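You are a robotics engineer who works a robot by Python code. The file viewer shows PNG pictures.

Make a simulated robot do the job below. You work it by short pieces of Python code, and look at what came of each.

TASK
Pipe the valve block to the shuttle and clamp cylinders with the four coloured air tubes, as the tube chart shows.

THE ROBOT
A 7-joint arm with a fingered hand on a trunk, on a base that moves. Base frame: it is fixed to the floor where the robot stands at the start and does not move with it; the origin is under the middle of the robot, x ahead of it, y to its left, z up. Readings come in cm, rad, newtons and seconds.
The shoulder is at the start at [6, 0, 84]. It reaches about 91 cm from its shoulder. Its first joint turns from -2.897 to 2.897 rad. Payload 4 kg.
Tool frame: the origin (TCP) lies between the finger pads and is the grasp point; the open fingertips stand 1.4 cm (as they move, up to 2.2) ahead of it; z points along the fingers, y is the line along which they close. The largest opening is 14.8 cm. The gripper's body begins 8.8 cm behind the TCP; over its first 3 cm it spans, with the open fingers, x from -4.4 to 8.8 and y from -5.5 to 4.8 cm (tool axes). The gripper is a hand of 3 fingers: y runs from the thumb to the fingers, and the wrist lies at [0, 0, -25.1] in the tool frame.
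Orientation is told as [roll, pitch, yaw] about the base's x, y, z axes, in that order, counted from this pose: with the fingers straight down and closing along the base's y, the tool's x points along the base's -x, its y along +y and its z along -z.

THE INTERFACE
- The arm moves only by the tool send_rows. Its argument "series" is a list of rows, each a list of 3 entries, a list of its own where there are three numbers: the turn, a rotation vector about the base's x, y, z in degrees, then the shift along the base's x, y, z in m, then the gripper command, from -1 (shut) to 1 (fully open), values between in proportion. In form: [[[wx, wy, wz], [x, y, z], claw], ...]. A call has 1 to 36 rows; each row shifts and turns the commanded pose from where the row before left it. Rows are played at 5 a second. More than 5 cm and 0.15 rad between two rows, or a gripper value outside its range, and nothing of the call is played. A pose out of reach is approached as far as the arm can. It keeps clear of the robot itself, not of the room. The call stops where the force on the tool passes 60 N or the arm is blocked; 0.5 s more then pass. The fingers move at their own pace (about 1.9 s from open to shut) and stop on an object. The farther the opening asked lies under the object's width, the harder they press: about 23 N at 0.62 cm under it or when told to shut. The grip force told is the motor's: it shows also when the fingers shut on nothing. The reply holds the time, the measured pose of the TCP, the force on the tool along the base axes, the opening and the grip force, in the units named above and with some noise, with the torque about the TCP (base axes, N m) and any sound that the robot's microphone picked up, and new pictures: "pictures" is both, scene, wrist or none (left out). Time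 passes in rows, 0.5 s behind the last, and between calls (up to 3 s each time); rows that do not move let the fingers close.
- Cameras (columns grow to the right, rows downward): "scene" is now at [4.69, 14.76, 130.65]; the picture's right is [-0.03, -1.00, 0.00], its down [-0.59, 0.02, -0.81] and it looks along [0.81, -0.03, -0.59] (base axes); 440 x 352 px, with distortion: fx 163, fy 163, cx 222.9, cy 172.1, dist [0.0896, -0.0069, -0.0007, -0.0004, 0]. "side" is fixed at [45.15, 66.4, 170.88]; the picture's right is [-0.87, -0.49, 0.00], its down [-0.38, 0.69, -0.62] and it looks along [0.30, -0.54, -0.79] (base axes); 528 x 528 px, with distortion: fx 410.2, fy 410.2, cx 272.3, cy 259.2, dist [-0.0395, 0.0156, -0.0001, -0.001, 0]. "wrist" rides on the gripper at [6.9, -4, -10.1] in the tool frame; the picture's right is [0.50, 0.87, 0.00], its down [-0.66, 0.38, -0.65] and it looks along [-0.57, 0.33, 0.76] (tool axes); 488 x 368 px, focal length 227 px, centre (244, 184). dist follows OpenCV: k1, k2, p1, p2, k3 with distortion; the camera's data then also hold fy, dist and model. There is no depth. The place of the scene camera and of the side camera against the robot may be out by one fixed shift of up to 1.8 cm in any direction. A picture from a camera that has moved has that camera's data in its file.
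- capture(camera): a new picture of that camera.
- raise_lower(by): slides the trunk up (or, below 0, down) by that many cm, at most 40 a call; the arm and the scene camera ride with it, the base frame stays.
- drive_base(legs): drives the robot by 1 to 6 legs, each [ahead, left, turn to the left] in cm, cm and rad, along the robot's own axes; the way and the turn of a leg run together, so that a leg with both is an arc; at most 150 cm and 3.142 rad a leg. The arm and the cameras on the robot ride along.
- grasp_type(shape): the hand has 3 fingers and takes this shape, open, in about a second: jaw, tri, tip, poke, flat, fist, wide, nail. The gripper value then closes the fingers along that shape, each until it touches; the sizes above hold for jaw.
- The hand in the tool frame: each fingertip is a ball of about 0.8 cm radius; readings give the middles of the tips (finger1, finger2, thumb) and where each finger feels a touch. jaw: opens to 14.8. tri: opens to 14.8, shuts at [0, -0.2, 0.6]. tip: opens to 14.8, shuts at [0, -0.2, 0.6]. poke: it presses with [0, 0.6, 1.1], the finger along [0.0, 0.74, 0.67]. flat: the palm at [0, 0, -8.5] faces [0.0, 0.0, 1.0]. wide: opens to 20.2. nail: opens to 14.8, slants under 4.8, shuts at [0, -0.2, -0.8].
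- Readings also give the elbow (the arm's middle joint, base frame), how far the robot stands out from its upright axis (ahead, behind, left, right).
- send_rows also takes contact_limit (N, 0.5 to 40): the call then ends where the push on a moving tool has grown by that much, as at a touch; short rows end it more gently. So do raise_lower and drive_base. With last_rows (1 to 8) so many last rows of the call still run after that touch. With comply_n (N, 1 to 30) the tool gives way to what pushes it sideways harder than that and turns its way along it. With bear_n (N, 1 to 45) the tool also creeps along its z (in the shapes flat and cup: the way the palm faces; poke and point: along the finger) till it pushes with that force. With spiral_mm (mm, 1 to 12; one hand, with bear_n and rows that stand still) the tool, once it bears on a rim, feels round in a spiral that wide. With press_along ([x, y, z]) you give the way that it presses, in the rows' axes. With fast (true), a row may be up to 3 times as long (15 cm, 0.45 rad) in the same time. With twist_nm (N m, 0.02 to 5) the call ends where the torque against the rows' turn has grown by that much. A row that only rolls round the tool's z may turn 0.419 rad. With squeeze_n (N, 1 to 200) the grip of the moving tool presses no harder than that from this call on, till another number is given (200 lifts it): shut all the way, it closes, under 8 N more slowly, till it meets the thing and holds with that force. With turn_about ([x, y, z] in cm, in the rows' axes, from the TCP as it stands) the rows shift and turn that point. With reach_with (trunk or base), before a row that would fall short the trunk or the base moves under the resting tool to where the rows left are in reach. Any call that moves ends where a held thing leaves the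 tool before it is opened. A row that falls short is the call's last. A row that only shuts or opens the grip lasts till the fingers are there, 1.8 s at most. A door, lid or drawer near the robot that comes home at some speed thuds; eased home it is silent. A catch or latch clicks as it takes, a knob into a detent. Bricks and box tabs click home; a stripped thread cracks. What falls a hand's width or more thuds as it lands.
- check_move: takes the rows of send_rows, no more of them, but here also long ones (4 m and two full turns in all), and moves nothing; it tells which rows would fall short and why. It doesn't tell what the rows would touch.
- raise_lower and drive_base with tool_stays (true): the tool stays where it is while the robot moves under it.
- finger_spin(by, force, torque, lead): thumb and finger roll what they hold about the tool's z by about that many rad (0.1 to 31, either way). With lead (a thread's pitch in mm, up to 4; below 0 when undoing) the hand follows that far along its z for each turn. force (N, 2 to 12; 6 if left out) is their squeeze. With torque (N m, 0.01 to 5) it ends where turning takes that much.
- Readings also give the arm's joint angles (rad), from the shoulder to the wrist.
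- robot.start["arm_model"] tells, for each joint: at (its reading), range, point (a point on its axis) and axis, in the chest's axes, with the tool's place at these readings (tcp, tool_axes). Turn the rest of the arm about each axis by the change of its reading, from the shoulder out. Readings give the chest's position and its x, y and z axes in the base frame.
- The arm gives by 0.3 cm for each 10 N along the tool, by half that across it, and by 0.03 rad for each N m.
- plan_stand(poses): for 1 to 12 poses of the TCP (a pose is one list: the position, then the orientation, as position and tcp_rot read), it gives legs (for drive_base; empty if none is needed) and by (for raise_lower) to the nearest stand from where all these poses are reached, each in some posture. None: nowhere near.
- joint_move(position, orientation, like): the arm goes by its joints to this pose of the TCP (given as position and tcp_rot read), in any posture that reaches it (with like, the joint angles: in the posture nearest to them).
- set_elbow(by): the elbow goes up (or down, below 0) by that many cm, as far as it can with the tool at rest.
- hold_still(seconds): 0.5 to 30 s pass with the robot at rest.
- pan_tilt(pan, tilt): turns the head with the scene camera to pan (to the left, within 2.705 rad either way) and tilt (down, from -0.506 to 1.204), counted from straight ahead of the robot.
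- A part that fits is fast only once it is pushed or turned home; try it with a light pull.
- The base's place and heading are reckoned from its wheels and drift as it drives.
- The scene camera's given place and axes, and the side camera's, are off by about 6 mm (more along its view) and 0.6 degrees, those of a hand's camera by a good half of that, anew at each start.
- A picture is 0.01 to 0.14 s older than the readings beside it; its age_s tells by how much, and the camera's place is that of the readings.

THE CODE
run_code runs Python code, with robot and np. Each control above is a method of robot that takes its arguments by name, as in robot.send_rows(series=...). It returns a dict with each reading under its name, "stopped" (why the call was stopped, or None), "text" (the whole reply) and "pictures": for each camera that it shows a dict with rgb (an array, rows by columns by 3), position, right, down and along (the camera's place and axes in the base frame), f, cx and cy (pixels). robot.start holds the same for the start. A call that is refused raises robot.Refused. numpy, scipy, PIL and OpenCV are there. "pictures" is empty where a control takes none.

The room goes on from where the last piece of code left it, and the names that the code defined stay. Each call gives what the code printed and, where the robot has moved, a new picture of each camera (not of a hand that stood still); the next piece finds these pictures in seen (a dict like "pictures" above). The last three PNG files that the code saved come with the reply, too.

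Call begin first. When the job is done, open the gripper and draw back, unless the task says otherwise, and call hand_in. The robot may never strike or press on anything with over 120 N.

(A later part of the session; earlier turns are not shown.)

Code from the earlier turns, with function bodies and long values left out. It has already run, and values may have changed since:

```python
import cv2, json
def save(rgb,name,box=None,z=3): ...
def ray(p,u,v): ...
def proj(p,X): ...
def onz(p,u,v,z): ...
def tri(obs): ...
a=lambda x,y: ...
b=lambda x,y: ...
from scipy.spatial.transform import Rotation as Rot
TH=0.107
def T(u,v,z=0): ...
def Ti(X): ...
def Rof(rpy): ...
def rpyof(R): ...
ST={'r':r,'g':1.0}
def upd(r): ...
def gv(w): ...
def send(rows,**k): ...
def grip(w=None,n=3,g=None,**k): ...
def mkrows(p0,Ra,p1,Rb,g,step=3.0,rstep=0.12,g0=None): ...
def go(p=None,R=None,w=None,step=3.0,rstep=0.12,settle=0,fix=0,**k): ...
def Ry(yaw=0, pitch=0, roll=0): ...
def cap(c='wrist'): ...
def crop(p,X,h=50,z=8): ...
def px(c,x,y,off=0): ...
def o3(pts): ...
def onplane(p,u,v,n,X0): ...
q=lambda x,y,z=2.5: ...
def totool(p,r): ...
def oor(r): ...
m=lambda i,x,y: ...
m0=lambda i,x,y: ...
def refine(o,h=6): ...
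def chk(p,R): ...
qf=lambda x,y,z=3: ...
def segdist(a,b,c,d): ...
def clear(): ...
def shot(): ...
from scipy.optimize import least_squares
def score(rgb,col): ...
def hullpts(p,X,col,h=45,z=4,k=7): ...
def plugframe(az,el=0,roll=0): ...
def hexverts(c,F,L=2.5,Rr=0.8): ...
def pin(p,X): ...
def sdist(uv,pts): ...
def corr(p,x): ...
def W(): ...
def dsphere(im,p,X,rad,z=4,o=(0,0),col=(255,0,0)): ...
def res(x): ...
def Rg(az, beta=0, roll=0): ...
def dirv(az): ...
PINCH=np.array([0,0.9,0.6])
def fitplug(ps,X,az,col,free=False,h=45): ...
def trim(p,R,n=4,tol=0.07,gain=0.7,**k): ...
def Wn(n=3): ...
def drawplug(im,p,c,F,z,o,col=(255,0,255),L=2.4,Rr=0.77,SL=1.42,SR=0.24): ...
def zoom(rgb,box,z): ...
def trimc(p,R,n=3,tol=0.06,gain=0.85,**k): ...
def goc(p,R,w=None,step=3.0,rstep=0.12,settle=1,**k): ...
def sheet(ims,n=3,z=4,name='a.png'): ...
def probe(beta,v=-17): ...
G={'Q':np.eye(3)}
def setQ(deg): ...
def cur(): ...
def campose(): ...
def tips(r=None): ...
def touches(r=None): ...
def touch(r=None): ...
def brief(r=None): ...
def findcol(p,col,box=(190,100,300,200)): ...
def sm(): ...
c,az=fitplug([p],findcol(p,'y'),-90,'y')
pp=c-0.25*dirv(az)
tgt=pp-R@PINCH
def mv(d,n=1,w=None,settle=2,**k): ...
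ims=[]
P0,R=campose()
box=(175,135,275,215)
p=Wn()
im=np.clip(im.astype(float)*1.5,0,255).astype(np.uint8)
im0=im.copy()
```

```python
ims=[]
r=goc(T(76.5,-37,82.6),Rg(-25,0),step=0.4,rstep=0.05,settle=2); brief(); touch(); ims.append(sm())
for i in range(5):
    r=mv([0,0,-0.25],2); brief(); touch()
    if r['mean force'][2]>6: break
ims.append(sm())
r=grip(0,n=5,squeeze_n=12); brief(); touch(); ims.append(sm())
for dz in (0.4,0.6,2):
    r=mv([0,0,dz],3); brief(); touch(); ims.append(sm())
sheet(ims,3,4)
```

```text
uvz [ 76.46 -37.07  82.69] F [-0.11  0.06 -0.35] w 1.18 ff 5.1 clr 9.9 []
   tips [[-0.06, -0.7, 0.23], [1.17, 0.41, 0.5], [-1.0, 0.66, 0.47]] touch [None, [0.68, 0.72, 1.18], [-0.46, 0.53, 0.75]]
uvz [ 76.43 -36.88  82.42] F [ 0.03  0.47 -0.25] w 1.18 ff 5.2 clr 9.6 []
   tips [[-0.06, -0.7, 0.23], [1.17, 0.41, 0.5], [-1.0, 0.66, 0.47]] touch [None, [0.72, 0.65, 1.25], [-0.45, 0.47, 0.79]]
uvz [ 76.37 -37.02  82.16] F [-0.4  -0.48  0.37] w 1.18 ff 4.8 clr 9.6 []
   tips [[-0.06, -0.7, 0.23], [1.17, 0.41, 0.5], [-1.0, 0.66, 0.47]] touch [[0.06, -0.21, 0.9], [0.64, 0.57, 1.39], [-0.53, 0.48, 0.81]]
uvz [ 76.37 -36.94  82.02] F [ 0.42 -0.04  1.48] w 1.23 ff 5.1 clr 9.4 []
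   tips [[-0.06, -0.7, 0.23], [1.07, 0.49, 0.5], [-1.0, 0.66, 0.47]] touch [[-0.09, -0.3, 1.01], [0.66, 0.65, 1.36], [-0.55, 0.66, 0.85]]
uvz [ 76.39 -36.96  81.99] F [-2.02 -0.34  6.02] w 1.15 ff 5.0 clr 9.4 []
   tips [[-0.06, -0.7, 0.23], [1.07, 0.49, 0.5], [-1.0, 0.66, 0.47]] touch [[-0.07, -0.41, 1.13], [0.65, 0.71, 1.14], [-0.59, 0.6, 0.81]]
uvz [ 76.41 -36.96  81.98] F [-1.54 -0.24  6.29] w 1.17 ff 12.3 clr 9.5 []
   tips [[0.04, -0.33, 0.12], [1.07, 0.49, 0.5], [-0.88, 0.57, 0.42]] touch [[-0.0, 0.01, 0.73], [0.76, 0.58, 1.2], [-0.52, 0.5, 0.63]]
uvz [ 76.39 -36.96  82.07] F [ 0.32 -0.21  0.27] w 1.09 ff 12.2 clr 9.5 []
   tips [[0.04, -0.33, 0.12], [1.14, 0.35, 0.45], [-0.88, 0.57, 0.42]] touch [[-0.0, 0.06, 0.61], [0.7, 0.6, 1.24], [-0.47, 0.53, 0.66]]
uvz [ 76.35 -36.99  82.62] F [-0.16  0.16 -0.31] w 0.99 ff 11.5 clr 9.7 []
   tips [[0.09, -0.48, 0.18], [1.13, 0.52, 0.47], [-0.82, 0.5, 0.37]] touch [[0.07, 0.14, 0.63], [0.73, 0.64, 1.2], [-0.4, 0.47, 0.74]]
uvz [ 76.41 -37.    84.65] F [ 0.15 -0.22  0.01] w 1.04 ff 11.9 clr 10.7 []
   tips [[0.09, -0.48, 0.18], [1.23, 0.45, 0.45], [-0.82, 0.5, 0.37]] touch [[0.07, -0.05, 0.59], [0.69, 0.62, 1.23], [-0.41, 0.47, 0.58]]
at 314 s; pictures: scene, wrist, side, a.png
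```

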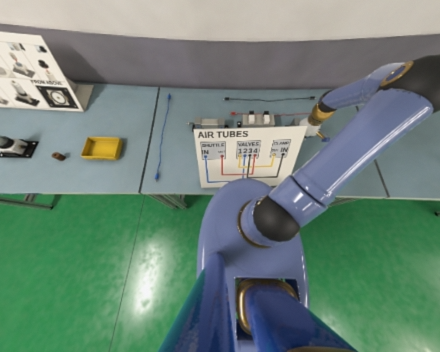

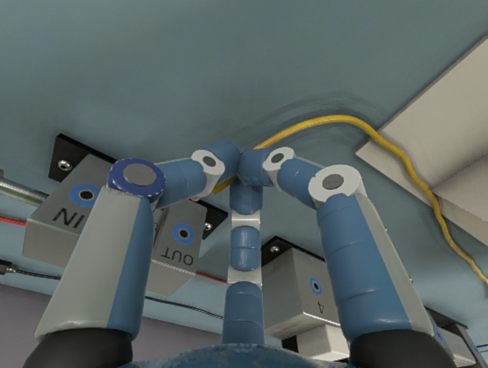

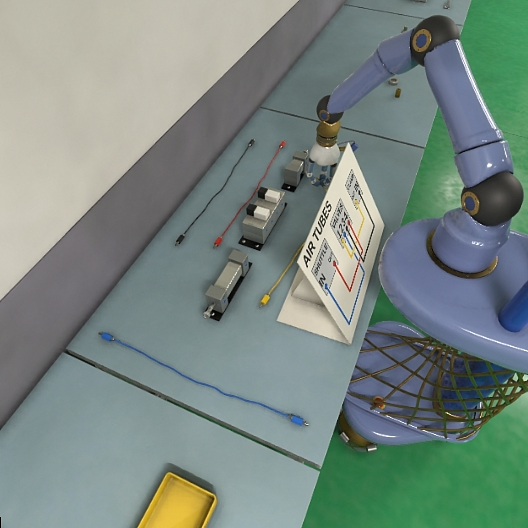

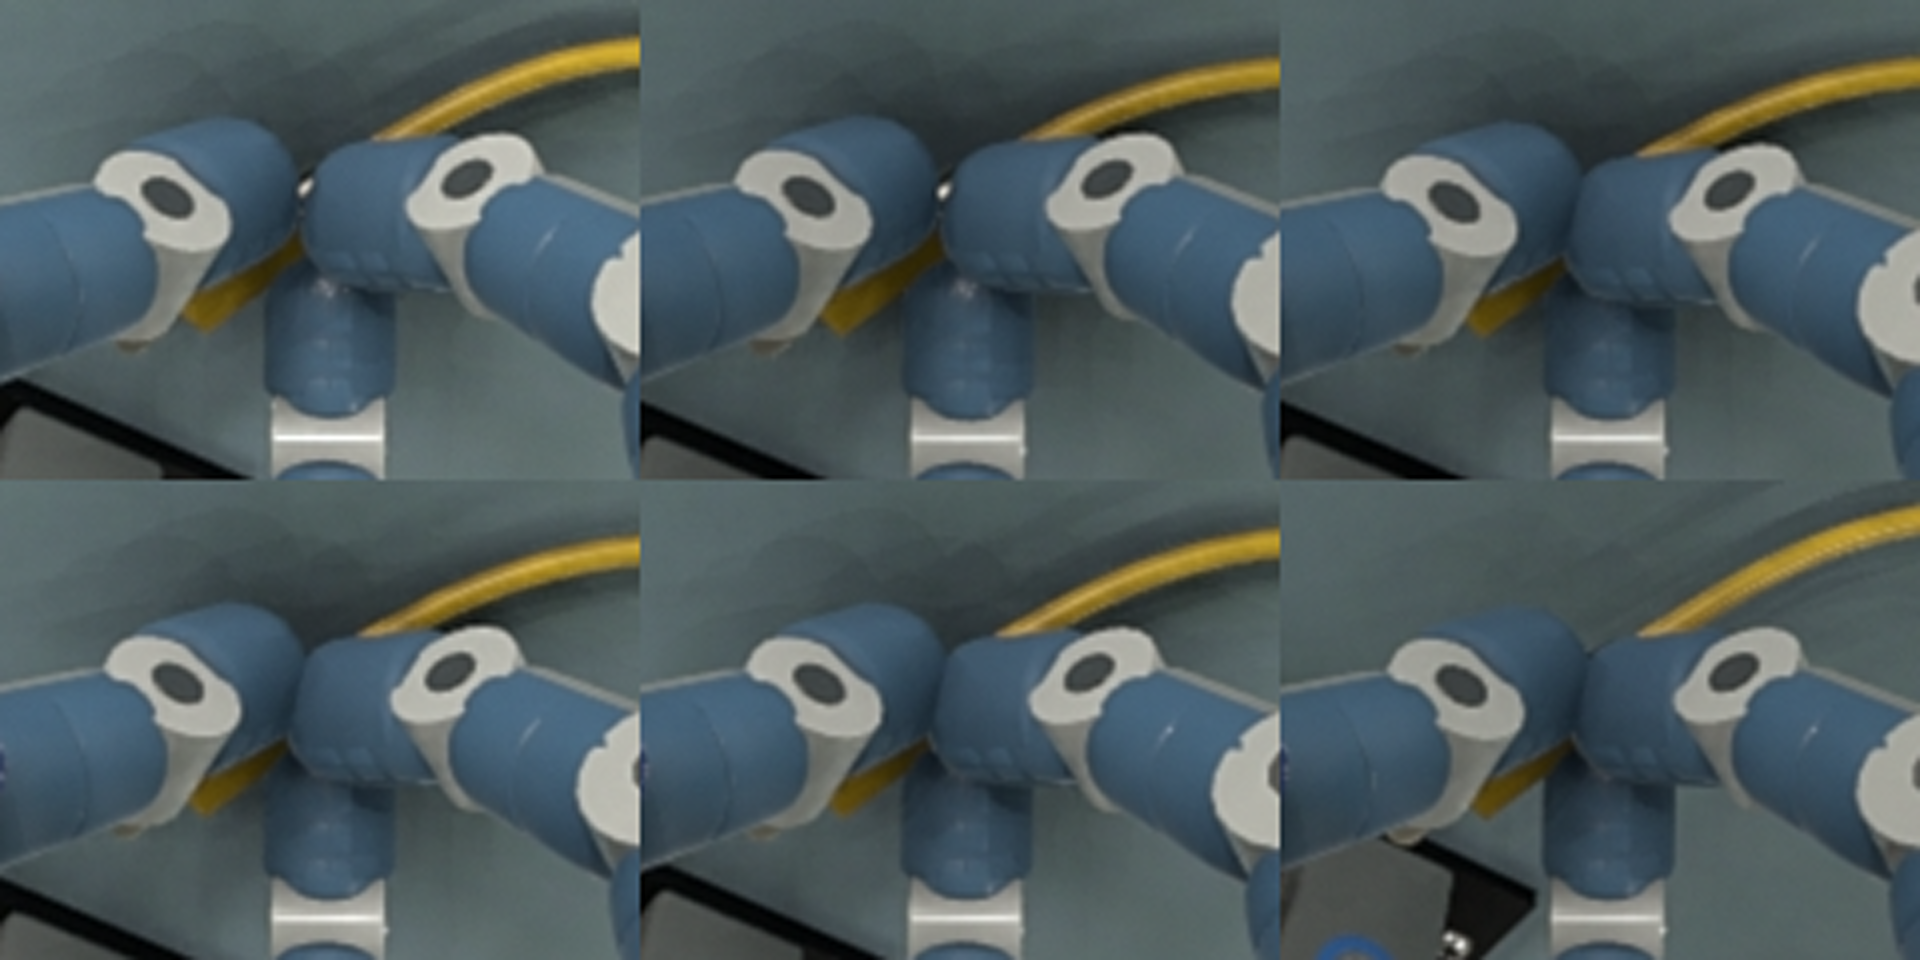

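```python
def portfit(p,X,h=16,show=None):
    # fit the blue ring (centre and radius free) in the face plane
    u0,v0=pin(p,X)[0]; z=6; b=(int(u0)-h,int(v0)-h,int(u0)+h,int(v0)+h)
    im=zoom(p['rgb'],b,z); sc=score(im,'b'); thr=(np.percentile(sc,97)+np.median(sc))/2
    mk=(sc>thr).astype(np.uint8); n,lab,st,cen=cv2.connectedComponentsWithStats(mk)
    i=1+np.argmax(st[1:,4]); cnt=max(cv2.findContours((lab==i).astype(np.uint8),cv2.RETR_EXTERNAL,cv2.CHAIN_APPROX_NONE)[0],key=len)
    pts=(cnt[::4,0]+.5)/z-.5+b[:2]
    Y=np.array([Ti(onplane(p,a_,b_,dirv(0),X)) for a_,b_ in pts])[:,1:]
    s_=least_squares(lambda x:np.linalg.norm(Y-x[:2],axis=1)-x[2],np.r_[Y.mean(0),.7],loss='cauchy',f_scale=0.03)
    Xc=T(Ti(X)[0],*s_.x[:2]); return Xc,s_.x[2],np.median(np.abs(s_.fun)),pin(p,Xc)[0]
PORT={k:T(84.15,v,84.3) for k,v in dict(sIN=14.6,sOUT=2.23,v1=-11.23,v2=-15.1,v3=-18.92,v4=-22.78,cOUT=-37.1,cIN=-43.9).items()}
obs=[]
for (u,v,z,az_) in [(77.5,-39,85,-20),(79,-41,85.5,-20),(76,-40,86,-10)]:
    goc(T(u,v,z),Rg(az_,0),step=0.5,rstep=0.06,settle=3); p=Wn(2)
    Xc,rad,e,uv=portfit(p,PORT['cOUT']); print(Ti(Xc),rad,e,uv); obs.append((p,*uv))
X,e=tri(obs); print(Ti(X),e); brief(); touch()
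im=zoom(p['rgb'],box,10); im=np.clip(im.astype(float)*1.5,0,255).astype(np.uint8); im0=im.copy()
drawplug(im,G['CT'],np.array([0.1,1.3,1.0]),plugframe(np.pi/2-np.radians(3),np.radians(-15),0),10,box[:2])
save(np.hstack([im0,im]),'b.png',None,1)
```

```text
[ 84.15 -36.96  84.06] 0.8741946880080809 0.006348233546210724 [209.48 233.13]
[ 84.15 -37.02  84.  ] 1.5765826399963818 0.15472880088378704 [239.88 225.92]
[ 84.15 -36.9   84.22] 0.8861885437078544 0.008783018444559199 [191.99 231.65]
[ 83.95 -37.1   84.28] [0.04, 0.11, 0.12]
uvz [ 75.98 -40.06  85.81] F [-0.05  0.06  0.14] w 0.97 ff 12.0 clr 12.8 []
   tips [[0.09, -0.48, 0.18], [1.05, 0.38, 0.5], [-0.89, 0.46, 0.37]] touch [[0.07, -0.05, 0.62], [0.67, 0.6, 1.15], [-0.41, 0.45, 0.69]]
at 321 s; pictures: scene, wrist, side, b.png
```

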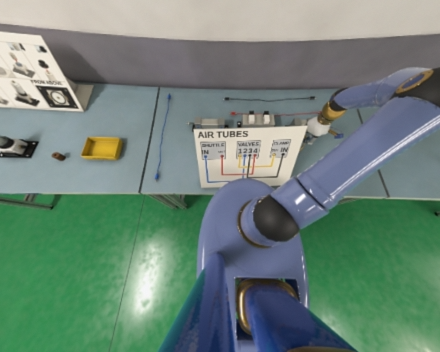

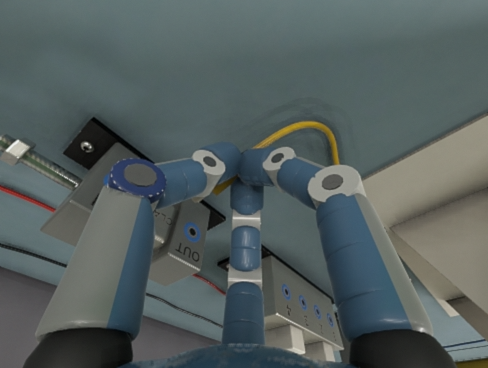

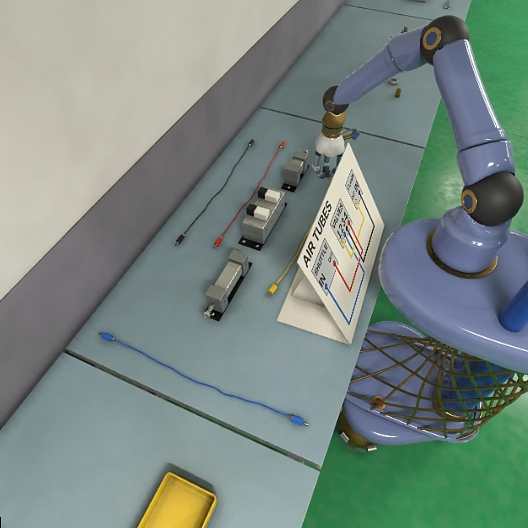

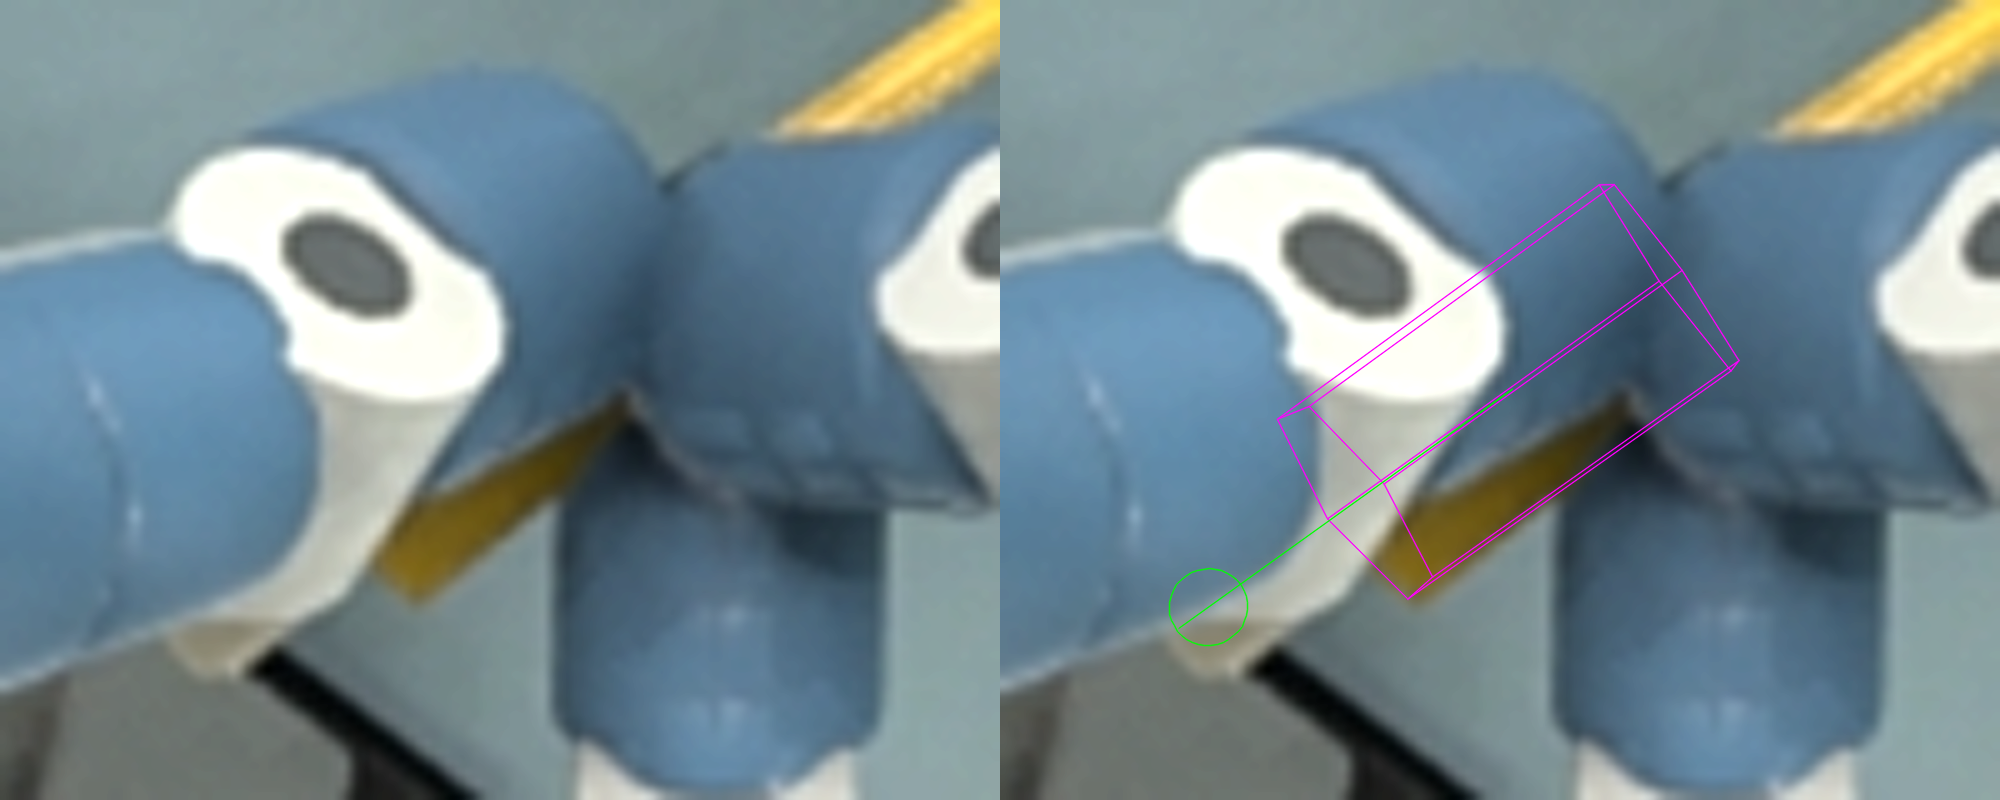

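```python
zp=lambda x,y,b=box,z=10:np.array([(x+.5)/z-.5+b[0],(y+.5)/z-.5+b[1]])
CTv=G['CT']
def res(x):
    F=plugframe(np.pi/2+x[3],x[4],x[5]); c_=x[:3]; V=hexverts(c_,F,2.4,.77)
    tip=pin(CTv,c_+F[:,0]*(1.2+1.42-.24))[0]
    e=[sdist(pin(CTv,V),np.array([zp(418,603),zp(560,478),zp(490,541),zp(378,566)]))]
    ax=c_+F[:,0]*((0.5-c_[1])/F[1,0])
    return np.r_[(tip-zp(212,634))*1.5,e[0]*2,(V[:,2].max()-1.98)*10,(ax[0]-0.08)*10,x[5]*2]
s_=least_squares(res,[0.1,1.3,1.0,-0.05,-0.3,0]); x=s_.x; print(x[:3],np.degrees(x[3:]),s_.fun)
F=plugframe(np.pi/2+x[3],x[4],x[5]); TIP=x[:3]+F[:,0]*2.62; AX=F[:,0]; print(TIP,AX)
im=im0.copy(); drawplug(im,CTv,x[:3],F,10,box[:2]); save(im,'a.png',None,0.7)
```

```text
[0.06 1.33 1.  ] [ -5.11 -21.02   0.2 ] [ 0.03 -0.03  0.24 -0.58  0.03 -0.08  0.72 -0.98  0.01]
[0.27 3.77 0.06] [ 0.08  0.93 -0.36]
at 321 s; pictures: a.png
```

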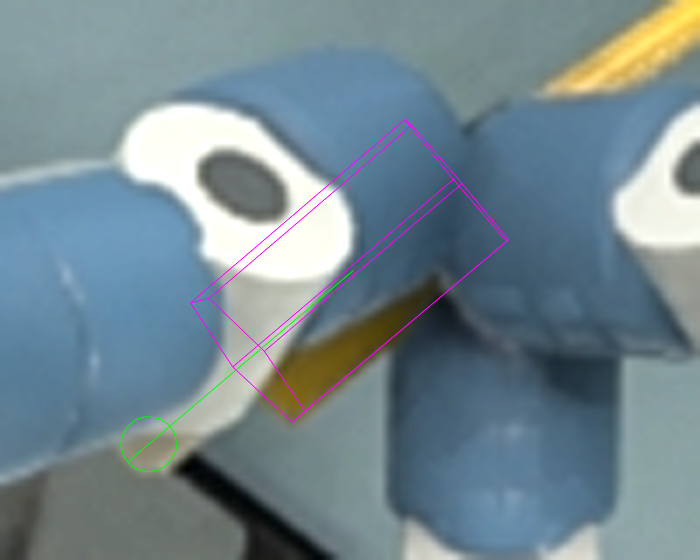

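```python
def Rfor(AX,az=0,el=0,roll=0):
    v=np.cross(AX,[0,1,0]); Rm=Rot.from_rotvec(v/max(np.linalg.norm(v),1e-9)*np.arccos(np.clip(AX[1],-1,1))).as_matrix()
    return Rg(az,-el,roll)@Rm
PORT['cOUT']=T(84.05,-37.03,84.25)
R=Rfor(AX); tgt=PORT['cOUT']-dirv(0)*1.5-R@TIP
print(Ti(tgt),chk(tgt,R))
r=goc(tgt-dirv(0)*1.0,R,step=0.6,rstep=0.06,settle=2,contact_limit=4); brief()
r=goc(tgt,R,step=0.3,settle=2,contact_limit=3); trimc(tgt,R); brief(); touch(); print(ST['r']['joint angles'])
def view(name='a.png',b=(165,150,265,230),z=10,X=None,gain=1.3):
    p=Wn(2); im=np.clip(zoom(p['rgb'],b,z)*gain,0,255).astype(np.uint8)
    if X is not None:
        t=np.linspace(0,2*np.pi,50)[:,None]
        for rad in (0.3,0.88):
            uv=pin(p,X+rad*(np.cos(t)*dirv(90)+np.sin(t)*np.array([0,0,1.])))
            cv2.polylines(im,[np.round((uv-b[:2]+.5)*z-.5).astype(np.int32)],True,(255,0,0),1,cv2.LINE_AA)
    if name: save(im,name,None,1)
    return p,im
p,im=view(X=PORT['cOUT'])
```

```text
[ 79.05 -36.99  85.66] every row is in reach
uvz [ 77.99 -37.01  85.6 ] F [ 0.29  0.04 -0.02] w 1.01 ff 12.0 clr 13.5 []
uvz [ 79.14 -36.93  85.78] F [-1.05 -0.39  0.1 ] w 1.04 ff 11.9 clr 13.6 []
   tips [[0.07, -0.35, 0.02], [1.05, 0.38, 0.5], [-0.8, 0.53, 0.39]] touch [None, [0.79, 0.62, 1.21], [-0.48, 0.46, 0.62]]
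[0.672, 1.154, 0.417, 1.147, -0.534, 1.299, -2.176]
at 328 s; pictures: scene, wrist, side, a.png
```

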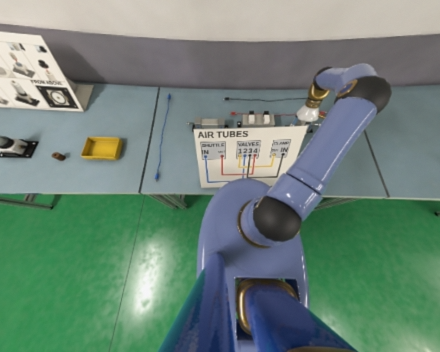

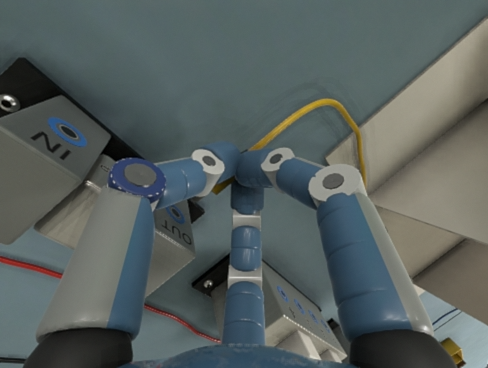

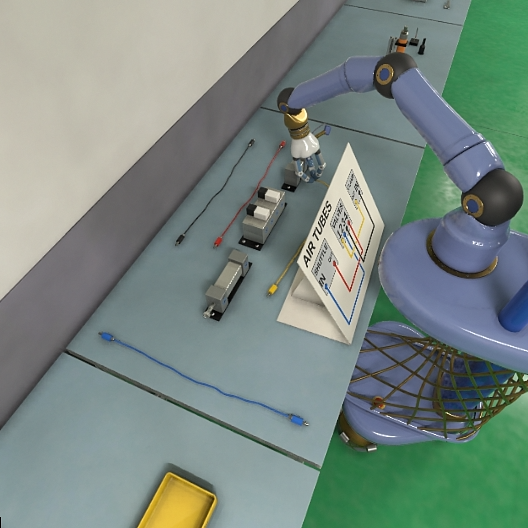

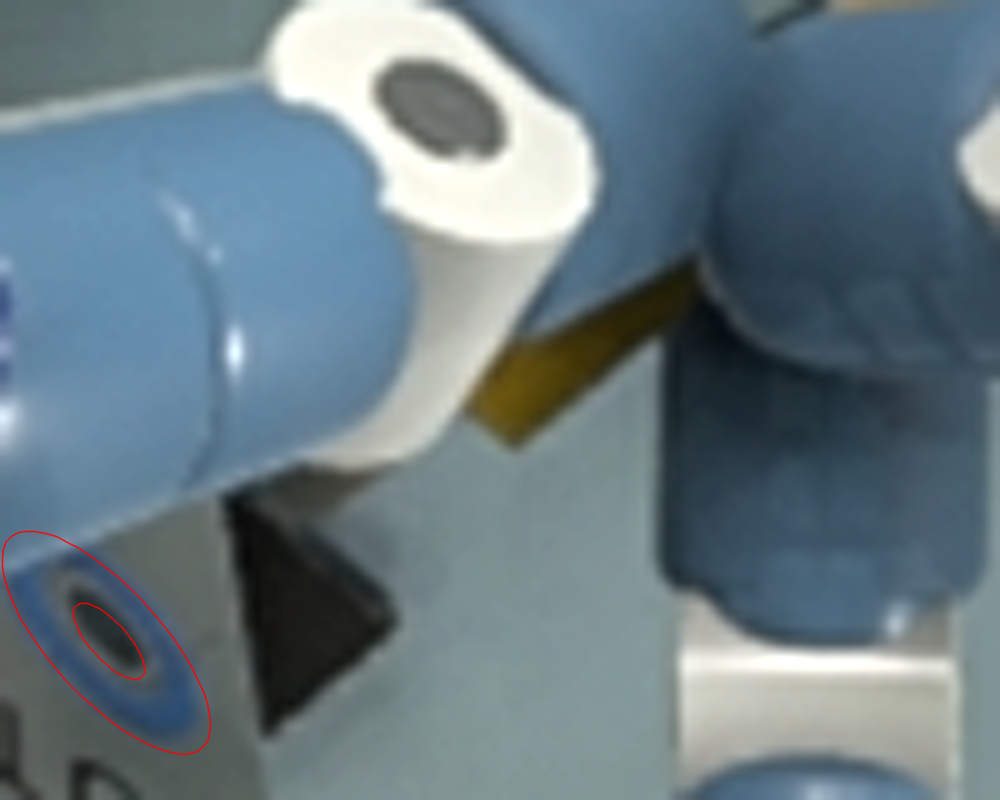

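```python
ims=[]
def tipw(): P0,Ra=campose(); return Ti(P0+Ra@TIP)
for d in (0.9,0.4,0.3,0.3,0.3,0.3):
    r=mv(dirv(0)*d,max(3,int(d/0.1)),contact_limit=2.5); brief(); touch(); print('   tip',tipw())
    ims.append(view(None,(175,165,235,225),8)[1])
    if r['stopped']: break
sheet(ims,3,1)
```

```text
uvz [ 80.   -37.04  85.78] F [-0.21  0.01 -0.21] w 1.13 ff 12.1 clr 13.7 []
   tips [[0.07, -0.25, 0.0], [1.05, 0.38, 0.5], [-0.96, 0.53, 0.41]] touch [None, [0.8, 0.6, 1.21], [-0.45, 0.47, 0.58]]
   tip [ 83.45 -36.97  84.49]
uvz [ 80.39 -37.02  85.83] F [ 0.02 -0.3  -0.33] w 1.11 ff 12.4 clr 13.4 []
   tips [[0.05, -0.32, 0.09], [1.05, 0.38, 0.5], [-0.9, 0.48, 0.42]] touch [None, [0.76, 0.7, 1.26], [-0.45, 0.54, 0.62]]
   tip [ 83.87 -37.07  84.29]
uvz [ 80.63 -37.12  85.7 ] F [-1.  -0.9 -0.6] w 1.03 ff 12.4 clr 13.4 ['stopped in row 4: the force on the tool changed by as much as was aske']
   tips [[0.05, -0.32, 0.09], [1.05, 0.38, 0.5], [-0.9, 0.48, 0.42]] touch [None, [0.74, 0.53, 1.19], [-0.39, 0.49, 0.64]]
   tip [ 84.05 -37.11  84.27]
at 334 s; pictures: scene, wrist, side, a.png
```

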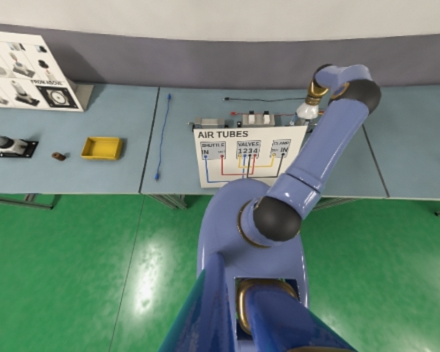

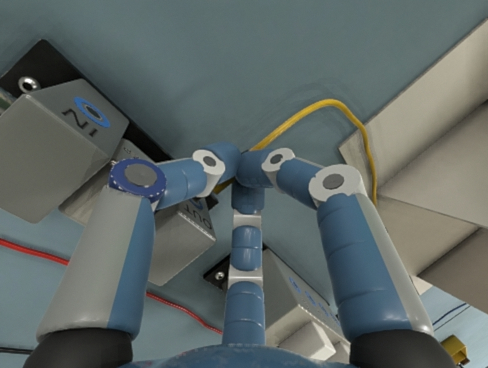

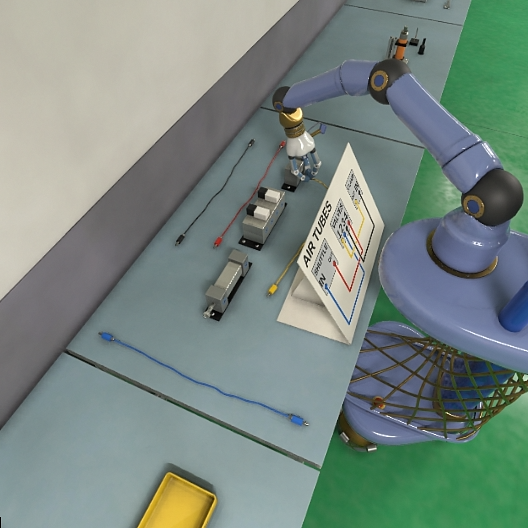

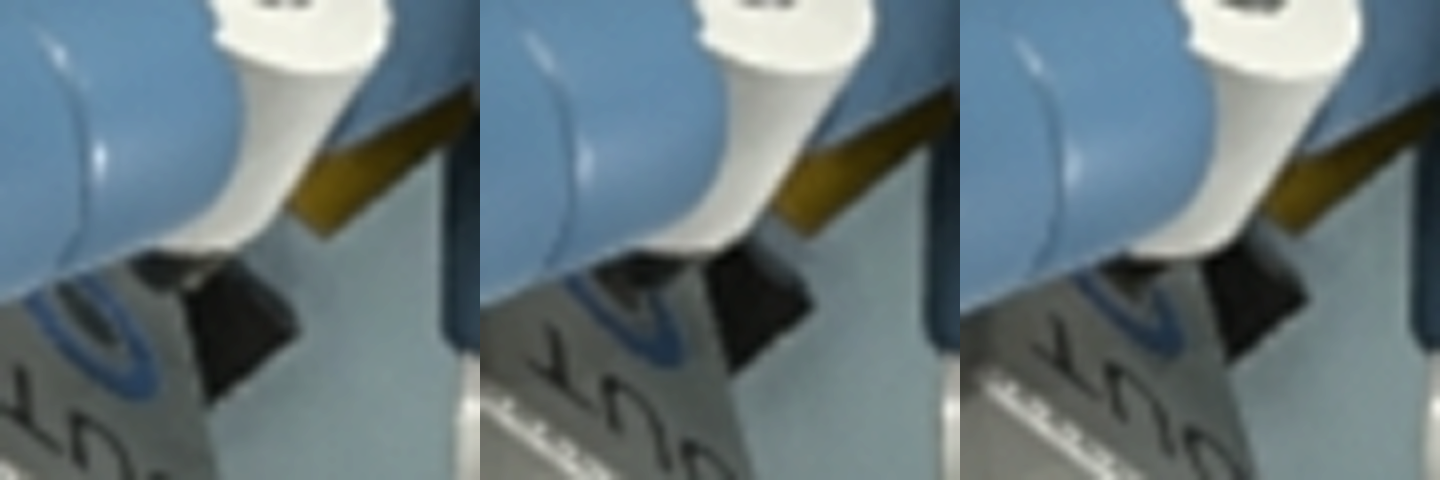

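```python
def fm(n=4):
    r=send([[[0,0,0],[0,0,0],ST['g']]]*n); return Ti(r['mean force'])
def sounds(r): return [l for l in r['text'].split('\n') if 'sound' in l or 'click' in l or 'heard' in l]
def feel(n=6,adv=0.12,fmax=4,kl=0.07,pic=True):
    ims=[]; F=fm()
    for i in range(n):
        lat=np.clip(F[1:]*kl,-0.12,0.12)*(np.abs(F[1:])>0.35)
        a_=adv if F[0]>-fmax else 0
        r=mv(T(a_,lat[0],lat[1]),1,settle=5); F=Ti(r['mean force'])
        print('tip',tipw(),'F',F,'w',r['grip_width'],'ff',r['finger_force'],r['stopped'],sounds(r),[None if t is None else np.round(t,1).tolist() for t in touches(r)])
        if pic: ims.append(view(None,(175,165,235,225),5)[1])
        if r['stopped']: break
    if pic: sheet(ims,min(n,6),1)
feel(6)
```

```text
tip [ 83.97 -37.03  84.41] F [-2.54 -0.06  0.2 ] w 0.83 ff 12.4 None [] [[0.2, 0.0, 0.6], [0.8, 0.6, 1.2], [-0.5, 0.5, 0.7]]
tip [ 83.98 -36.99  84.39] F [-5.18 -0.65  0.63] w 0.84 ff 11.6 None [] [[0.1, -0.0, 0.8], [0.7, 0.5, 1.2], [-0.4, 0.5, 0.8]]
tip [ 84.23 -37.13  84.36] F [-5.64 -0.32  0.56] w 0.84 ff 11.9 None [] [[0.1, 0.1, 0.7], [0.7, 0.5, 1.2], [-0.5, 0.4, 0.6]]
tip [ 84.23 -37.13  84.57] F [-5.06  0.03  0.18] w 0.84 ff 11.6 None [] [[0.2, 0.0, 0.8], [0.8, 0.5, 1.2], [-0.4, 0.5, 0.7]]
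tip [ 84.23 -37.13  84.57] F [-5.22  0.15  0.08] w 0.84 ff 12.0 None [] [[0.2, 0.0, 0.7], [0.7, 0.6, 1.4], [-0.4, 0.5, 0.7]]
tip [ 84.23 -37.13  84.57] F [-5.42 -0.01  0.19] w 0.84 ff 11.9 None [] [[0.2, 0.0, 0.7], [0.8, 0.6, 1.3], [-0.4, 0.5, 0.7]]
at 343 s; pictures: scene, wrist, side, a.png
```

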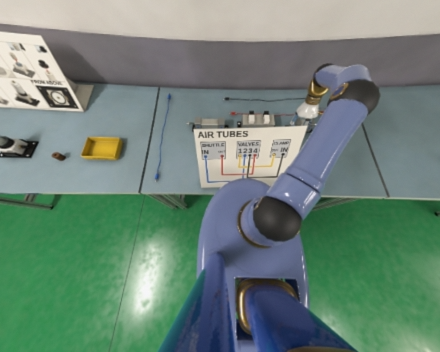

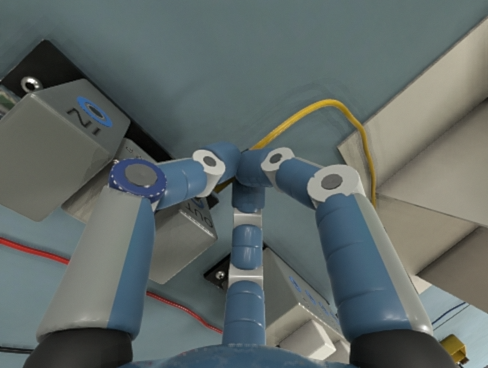

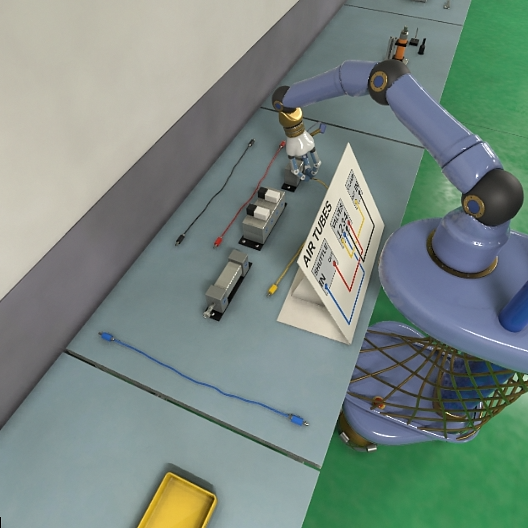

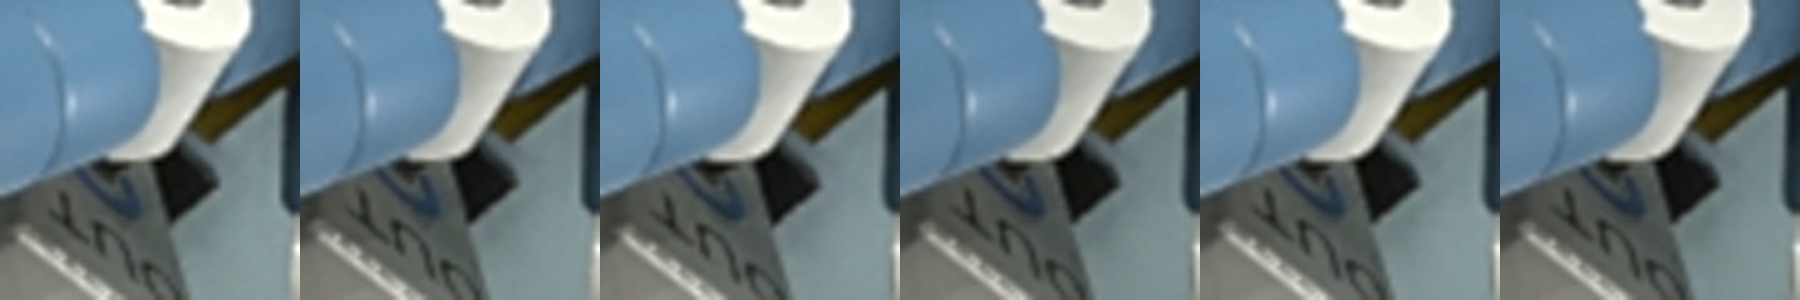

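```python
mv(T(-0.55,0,0),3); print(fm())
ims=[]
def poke(dv,dz,d=0.5):
    mv(T(0,dv,dz),1,settle=1); r=mv(T(d,0,0),3,settle=6); F=Ti(r['mean force'])
    ims.append(view(None,(175,165,235,225),5)[1]); print((dv,dz),F,r['grip_width'],sounds(r))
    mv(T(-d,0,0),2,settle=1); mv(T(0,-dv,-dz),1,settle=1); return F
for o in [(0,0),(-0.22,0),(0.22,0),(0,-0.22),(0,0.22),(0,0)]: poke(*o)
sheet(ims,6,1); touch()
```

```text
[ 0.09 -0.03 -0.3 ]
(0, 0) [-0.46 -0.4   0.28] 0.83 []
(-0.22, 0) [-0.58  0.7  -0.2 ] 0.8 []
(0.22, 0) [-4.18  0.08 -0.12] 0.58 []
(0, -0.22) [-4.5   0.77  0.29] 0.62 []
(0, 0.22) [-0.38 -0.66 -0.41] 0.63 []
(0, 0) [-1.45  0.18  0.11] 0.5 []
   tips [[0.06, -0.3, 0.24], [1.1, 0.23, 0.66], [-0.78, 0.51, 0.48]] touch [None, [0.67, 0.33, 1.15], [-0.35, 0.41, 0.72]]
at 368 s; pictures: scene, wrist, side, a.png
```

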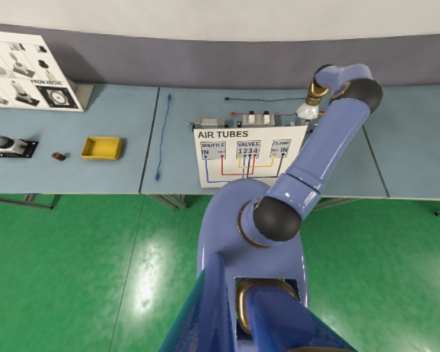

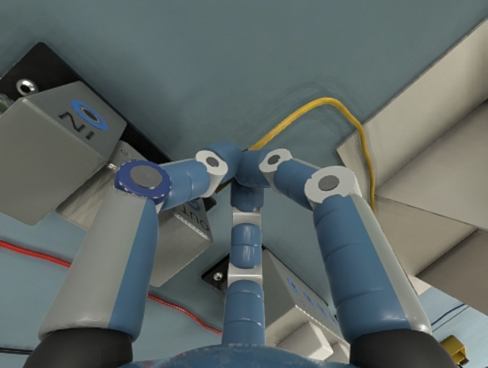

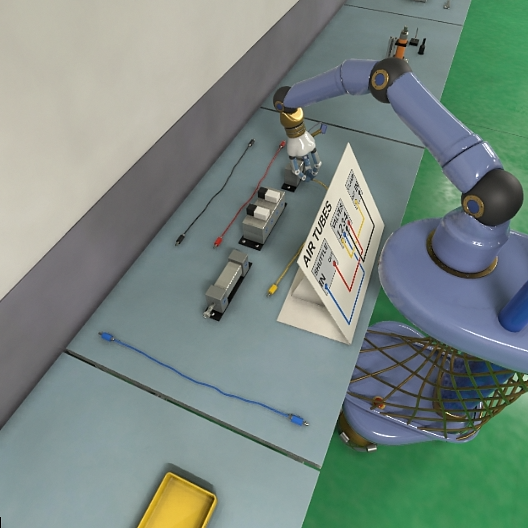

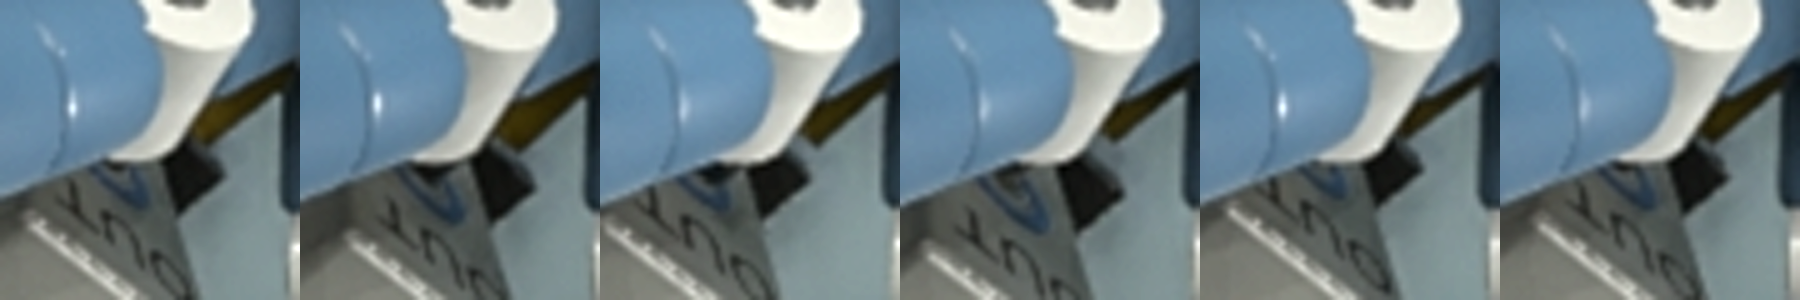

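```python
mv(T(0,-0.08,0.12),1,settle=1); r=mv(T(0.5,0,0),3,settle=4); print(Ti(r['mean force']))
feel(6,adv=0.18,fmax=5,kl=0.06)
```

```text
[-0.95  0.55 -0.1 ]
tip [ 84.63 -37.1   84.51] F [-0.31 -0.13  0.14] w 0.02 ff 8.0 stopped in row 5: the held thing left the tool; the commanded pose is now the measured one [] [None, None, None]
at 373 s; pictures: scene, wrist, side, a.png
```

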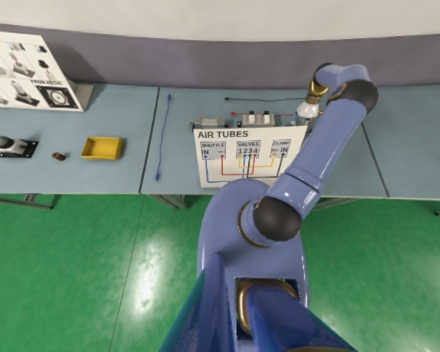

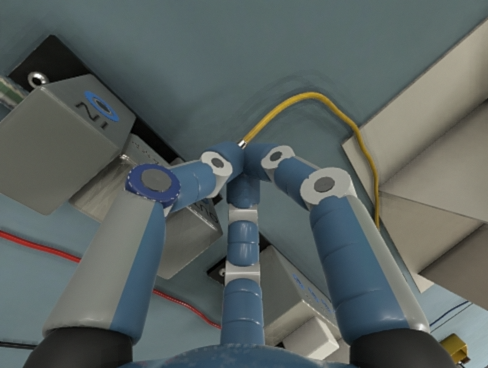

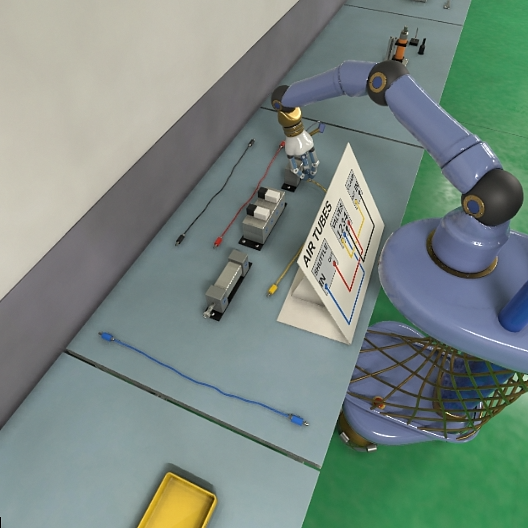

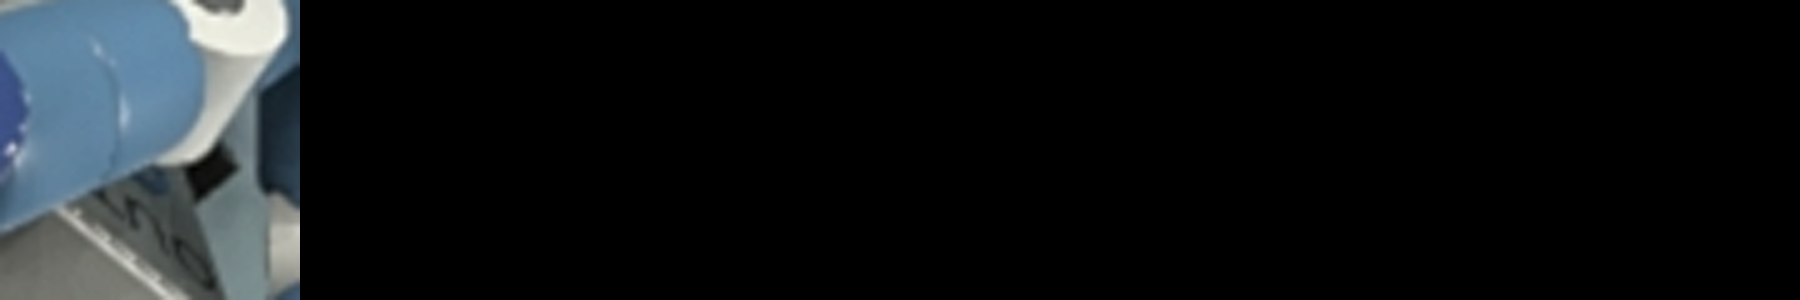

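```python
r=mv(T(-0.5,0,1.5),4,settle=0)
r=goc(T(79,-38,88),Rg(-10,0),w=5,step=0.8,rstep=0.08,settle=3); brief()
p1=Wn(2)
r=goc(T(80,-39.5,86.5),Rg(-10,0),w=6,step=0.8,rstep=0.08,settle=3); brief()
p2=Wn(2)
X=PORT['cOUT']-dirv(0)*2
save(np.hstack([crop(p1,X,55,7)[0],crop(p2,X,55,7)[0]]),'a.png',None,1)
```

```text
uvz [ 78.93 -38.    88.23] F [ 0.33  0.   -0.37] w 4.91 ff 0.0 clr 13.2 []
uvz [ 79.91 -39.58  86.48] F [-0.11  0.49 -0.14] w 5.88 ff 0.0 clr 14.4 []
at 378 s; pictures: scene, wrist, side, a.png
```

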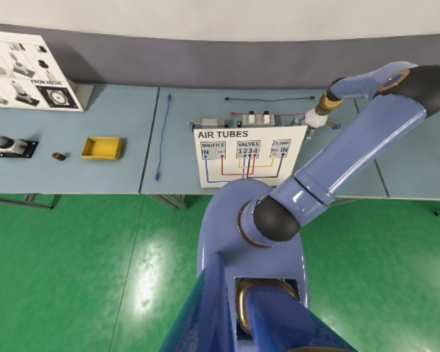

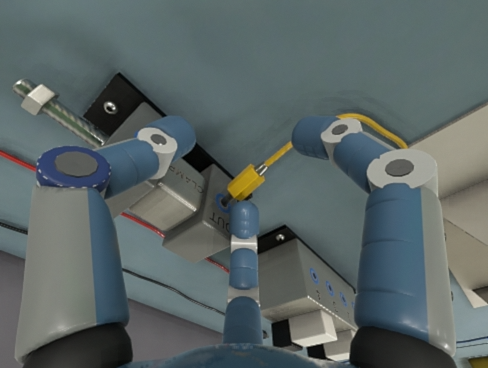

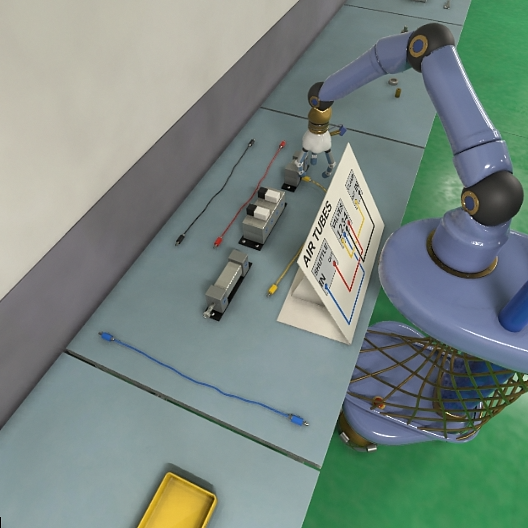

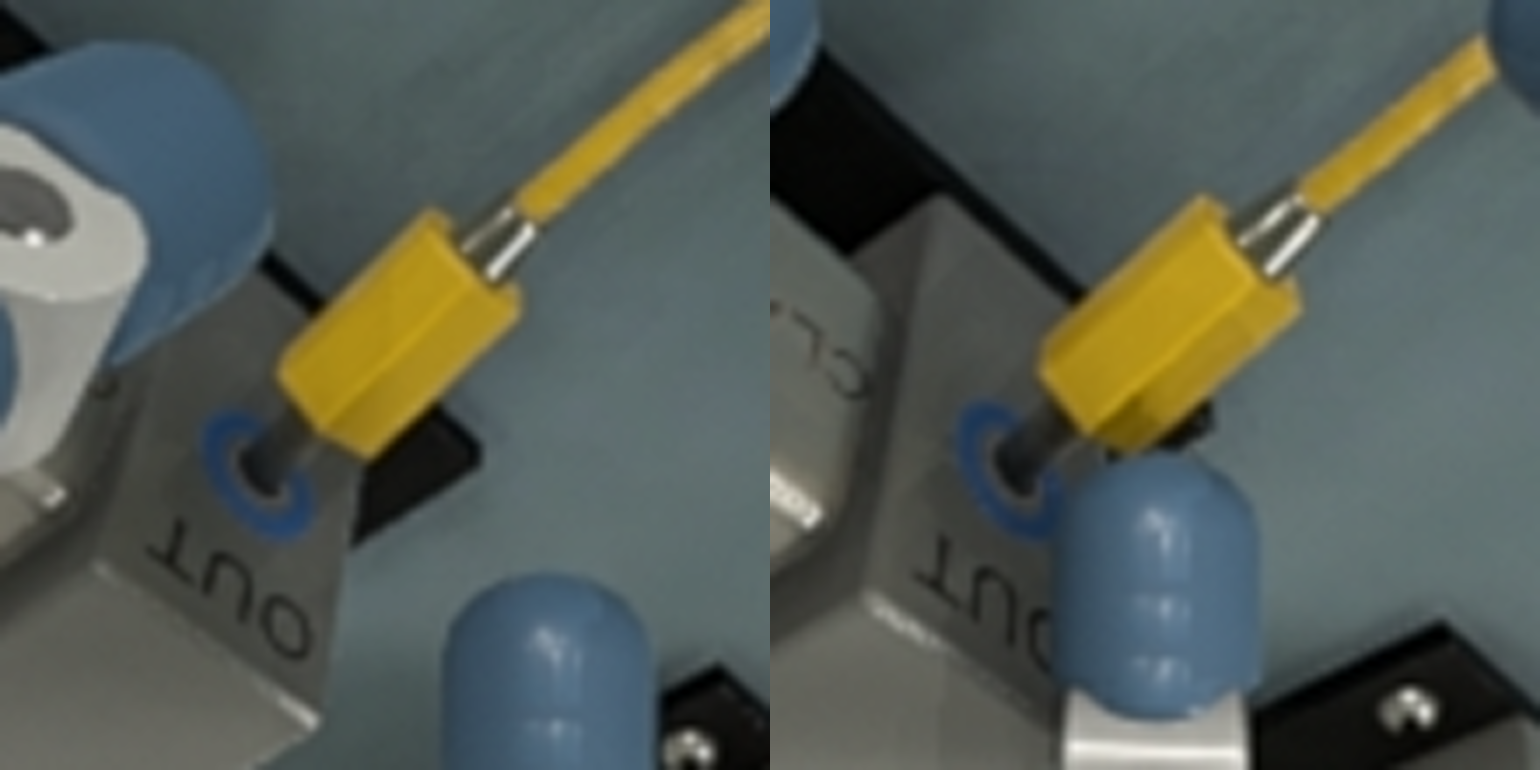

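```python
def fitin(ps,port,col,gap0=1.0,h=45):
    H=[hullpts(p,port-dirv(0)*(1.2+gap0),col,h=h) for p in ps]
    best=None
    for r0 in (0,0.5):
        def res(x):
            F=plugframe(TH+x[1],x[2],x[3]); c_=port+T(0,x[4],x[5])-F[:,0]*(1.2+x[0]); V=hexverts(c_,F,2.374,0.759)
            return np.concatenate([sdist(pin(p,V),h_) for p,h_ in zip(ps,H)]+[[x[4]*40,x[5]*40]])
        s_=least_squares(res,[gap0,0,0,r0,0,0],loss='soft_l1',f_scale=0.7)
        if best is None or s_.cost<best.cost: best=s_
    x=best.x; F=plugframe(TH+x[1],x[2],x[3]); c_=port+T(0,x[4],x[5])-F[:,0]*(1.2+x[0])
    print('gap %.2f az %.1f el %.1f roll %.1f off %.2f %.2f rms %.2f'%(x[0],*np.degrees(x[1:4]),x[4],x[5],np.sqrt(np.mean(best.fun**2))),'centre',Ti(c_))
    return c_,F
r=goc(T(81,-35.5,89),Rg(-55,0),w=6,step=0.8,rstep=0.1,settle=3); brief(); p3=Wn(2)
c_,F=fitin([p1,p2,p3],PORT['cOUT'],'y')
ims=[]
for p in (p1,p3):
    im,(u0,v0,z)=crop(p,c_,50,7); drawplug(im,p,c_,F,z,np.array([u0,v0])); ims.append(im)
save(np.hstack(ims),'a.png',None,1)
```

```text
uvz [ 80.95 -35.52  89.12] F [0.07 0.2  0.02] w 5.98 ff 0.0 clr 13.6 []
gap 1.21 az 4.7 el 10.8 roll 37.8 off -0.05 -0.00 rms 0.45 centre [ 81.69 -37.28  83.79]
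at 380 s; pictures: scene, wrist, side, a.png
```

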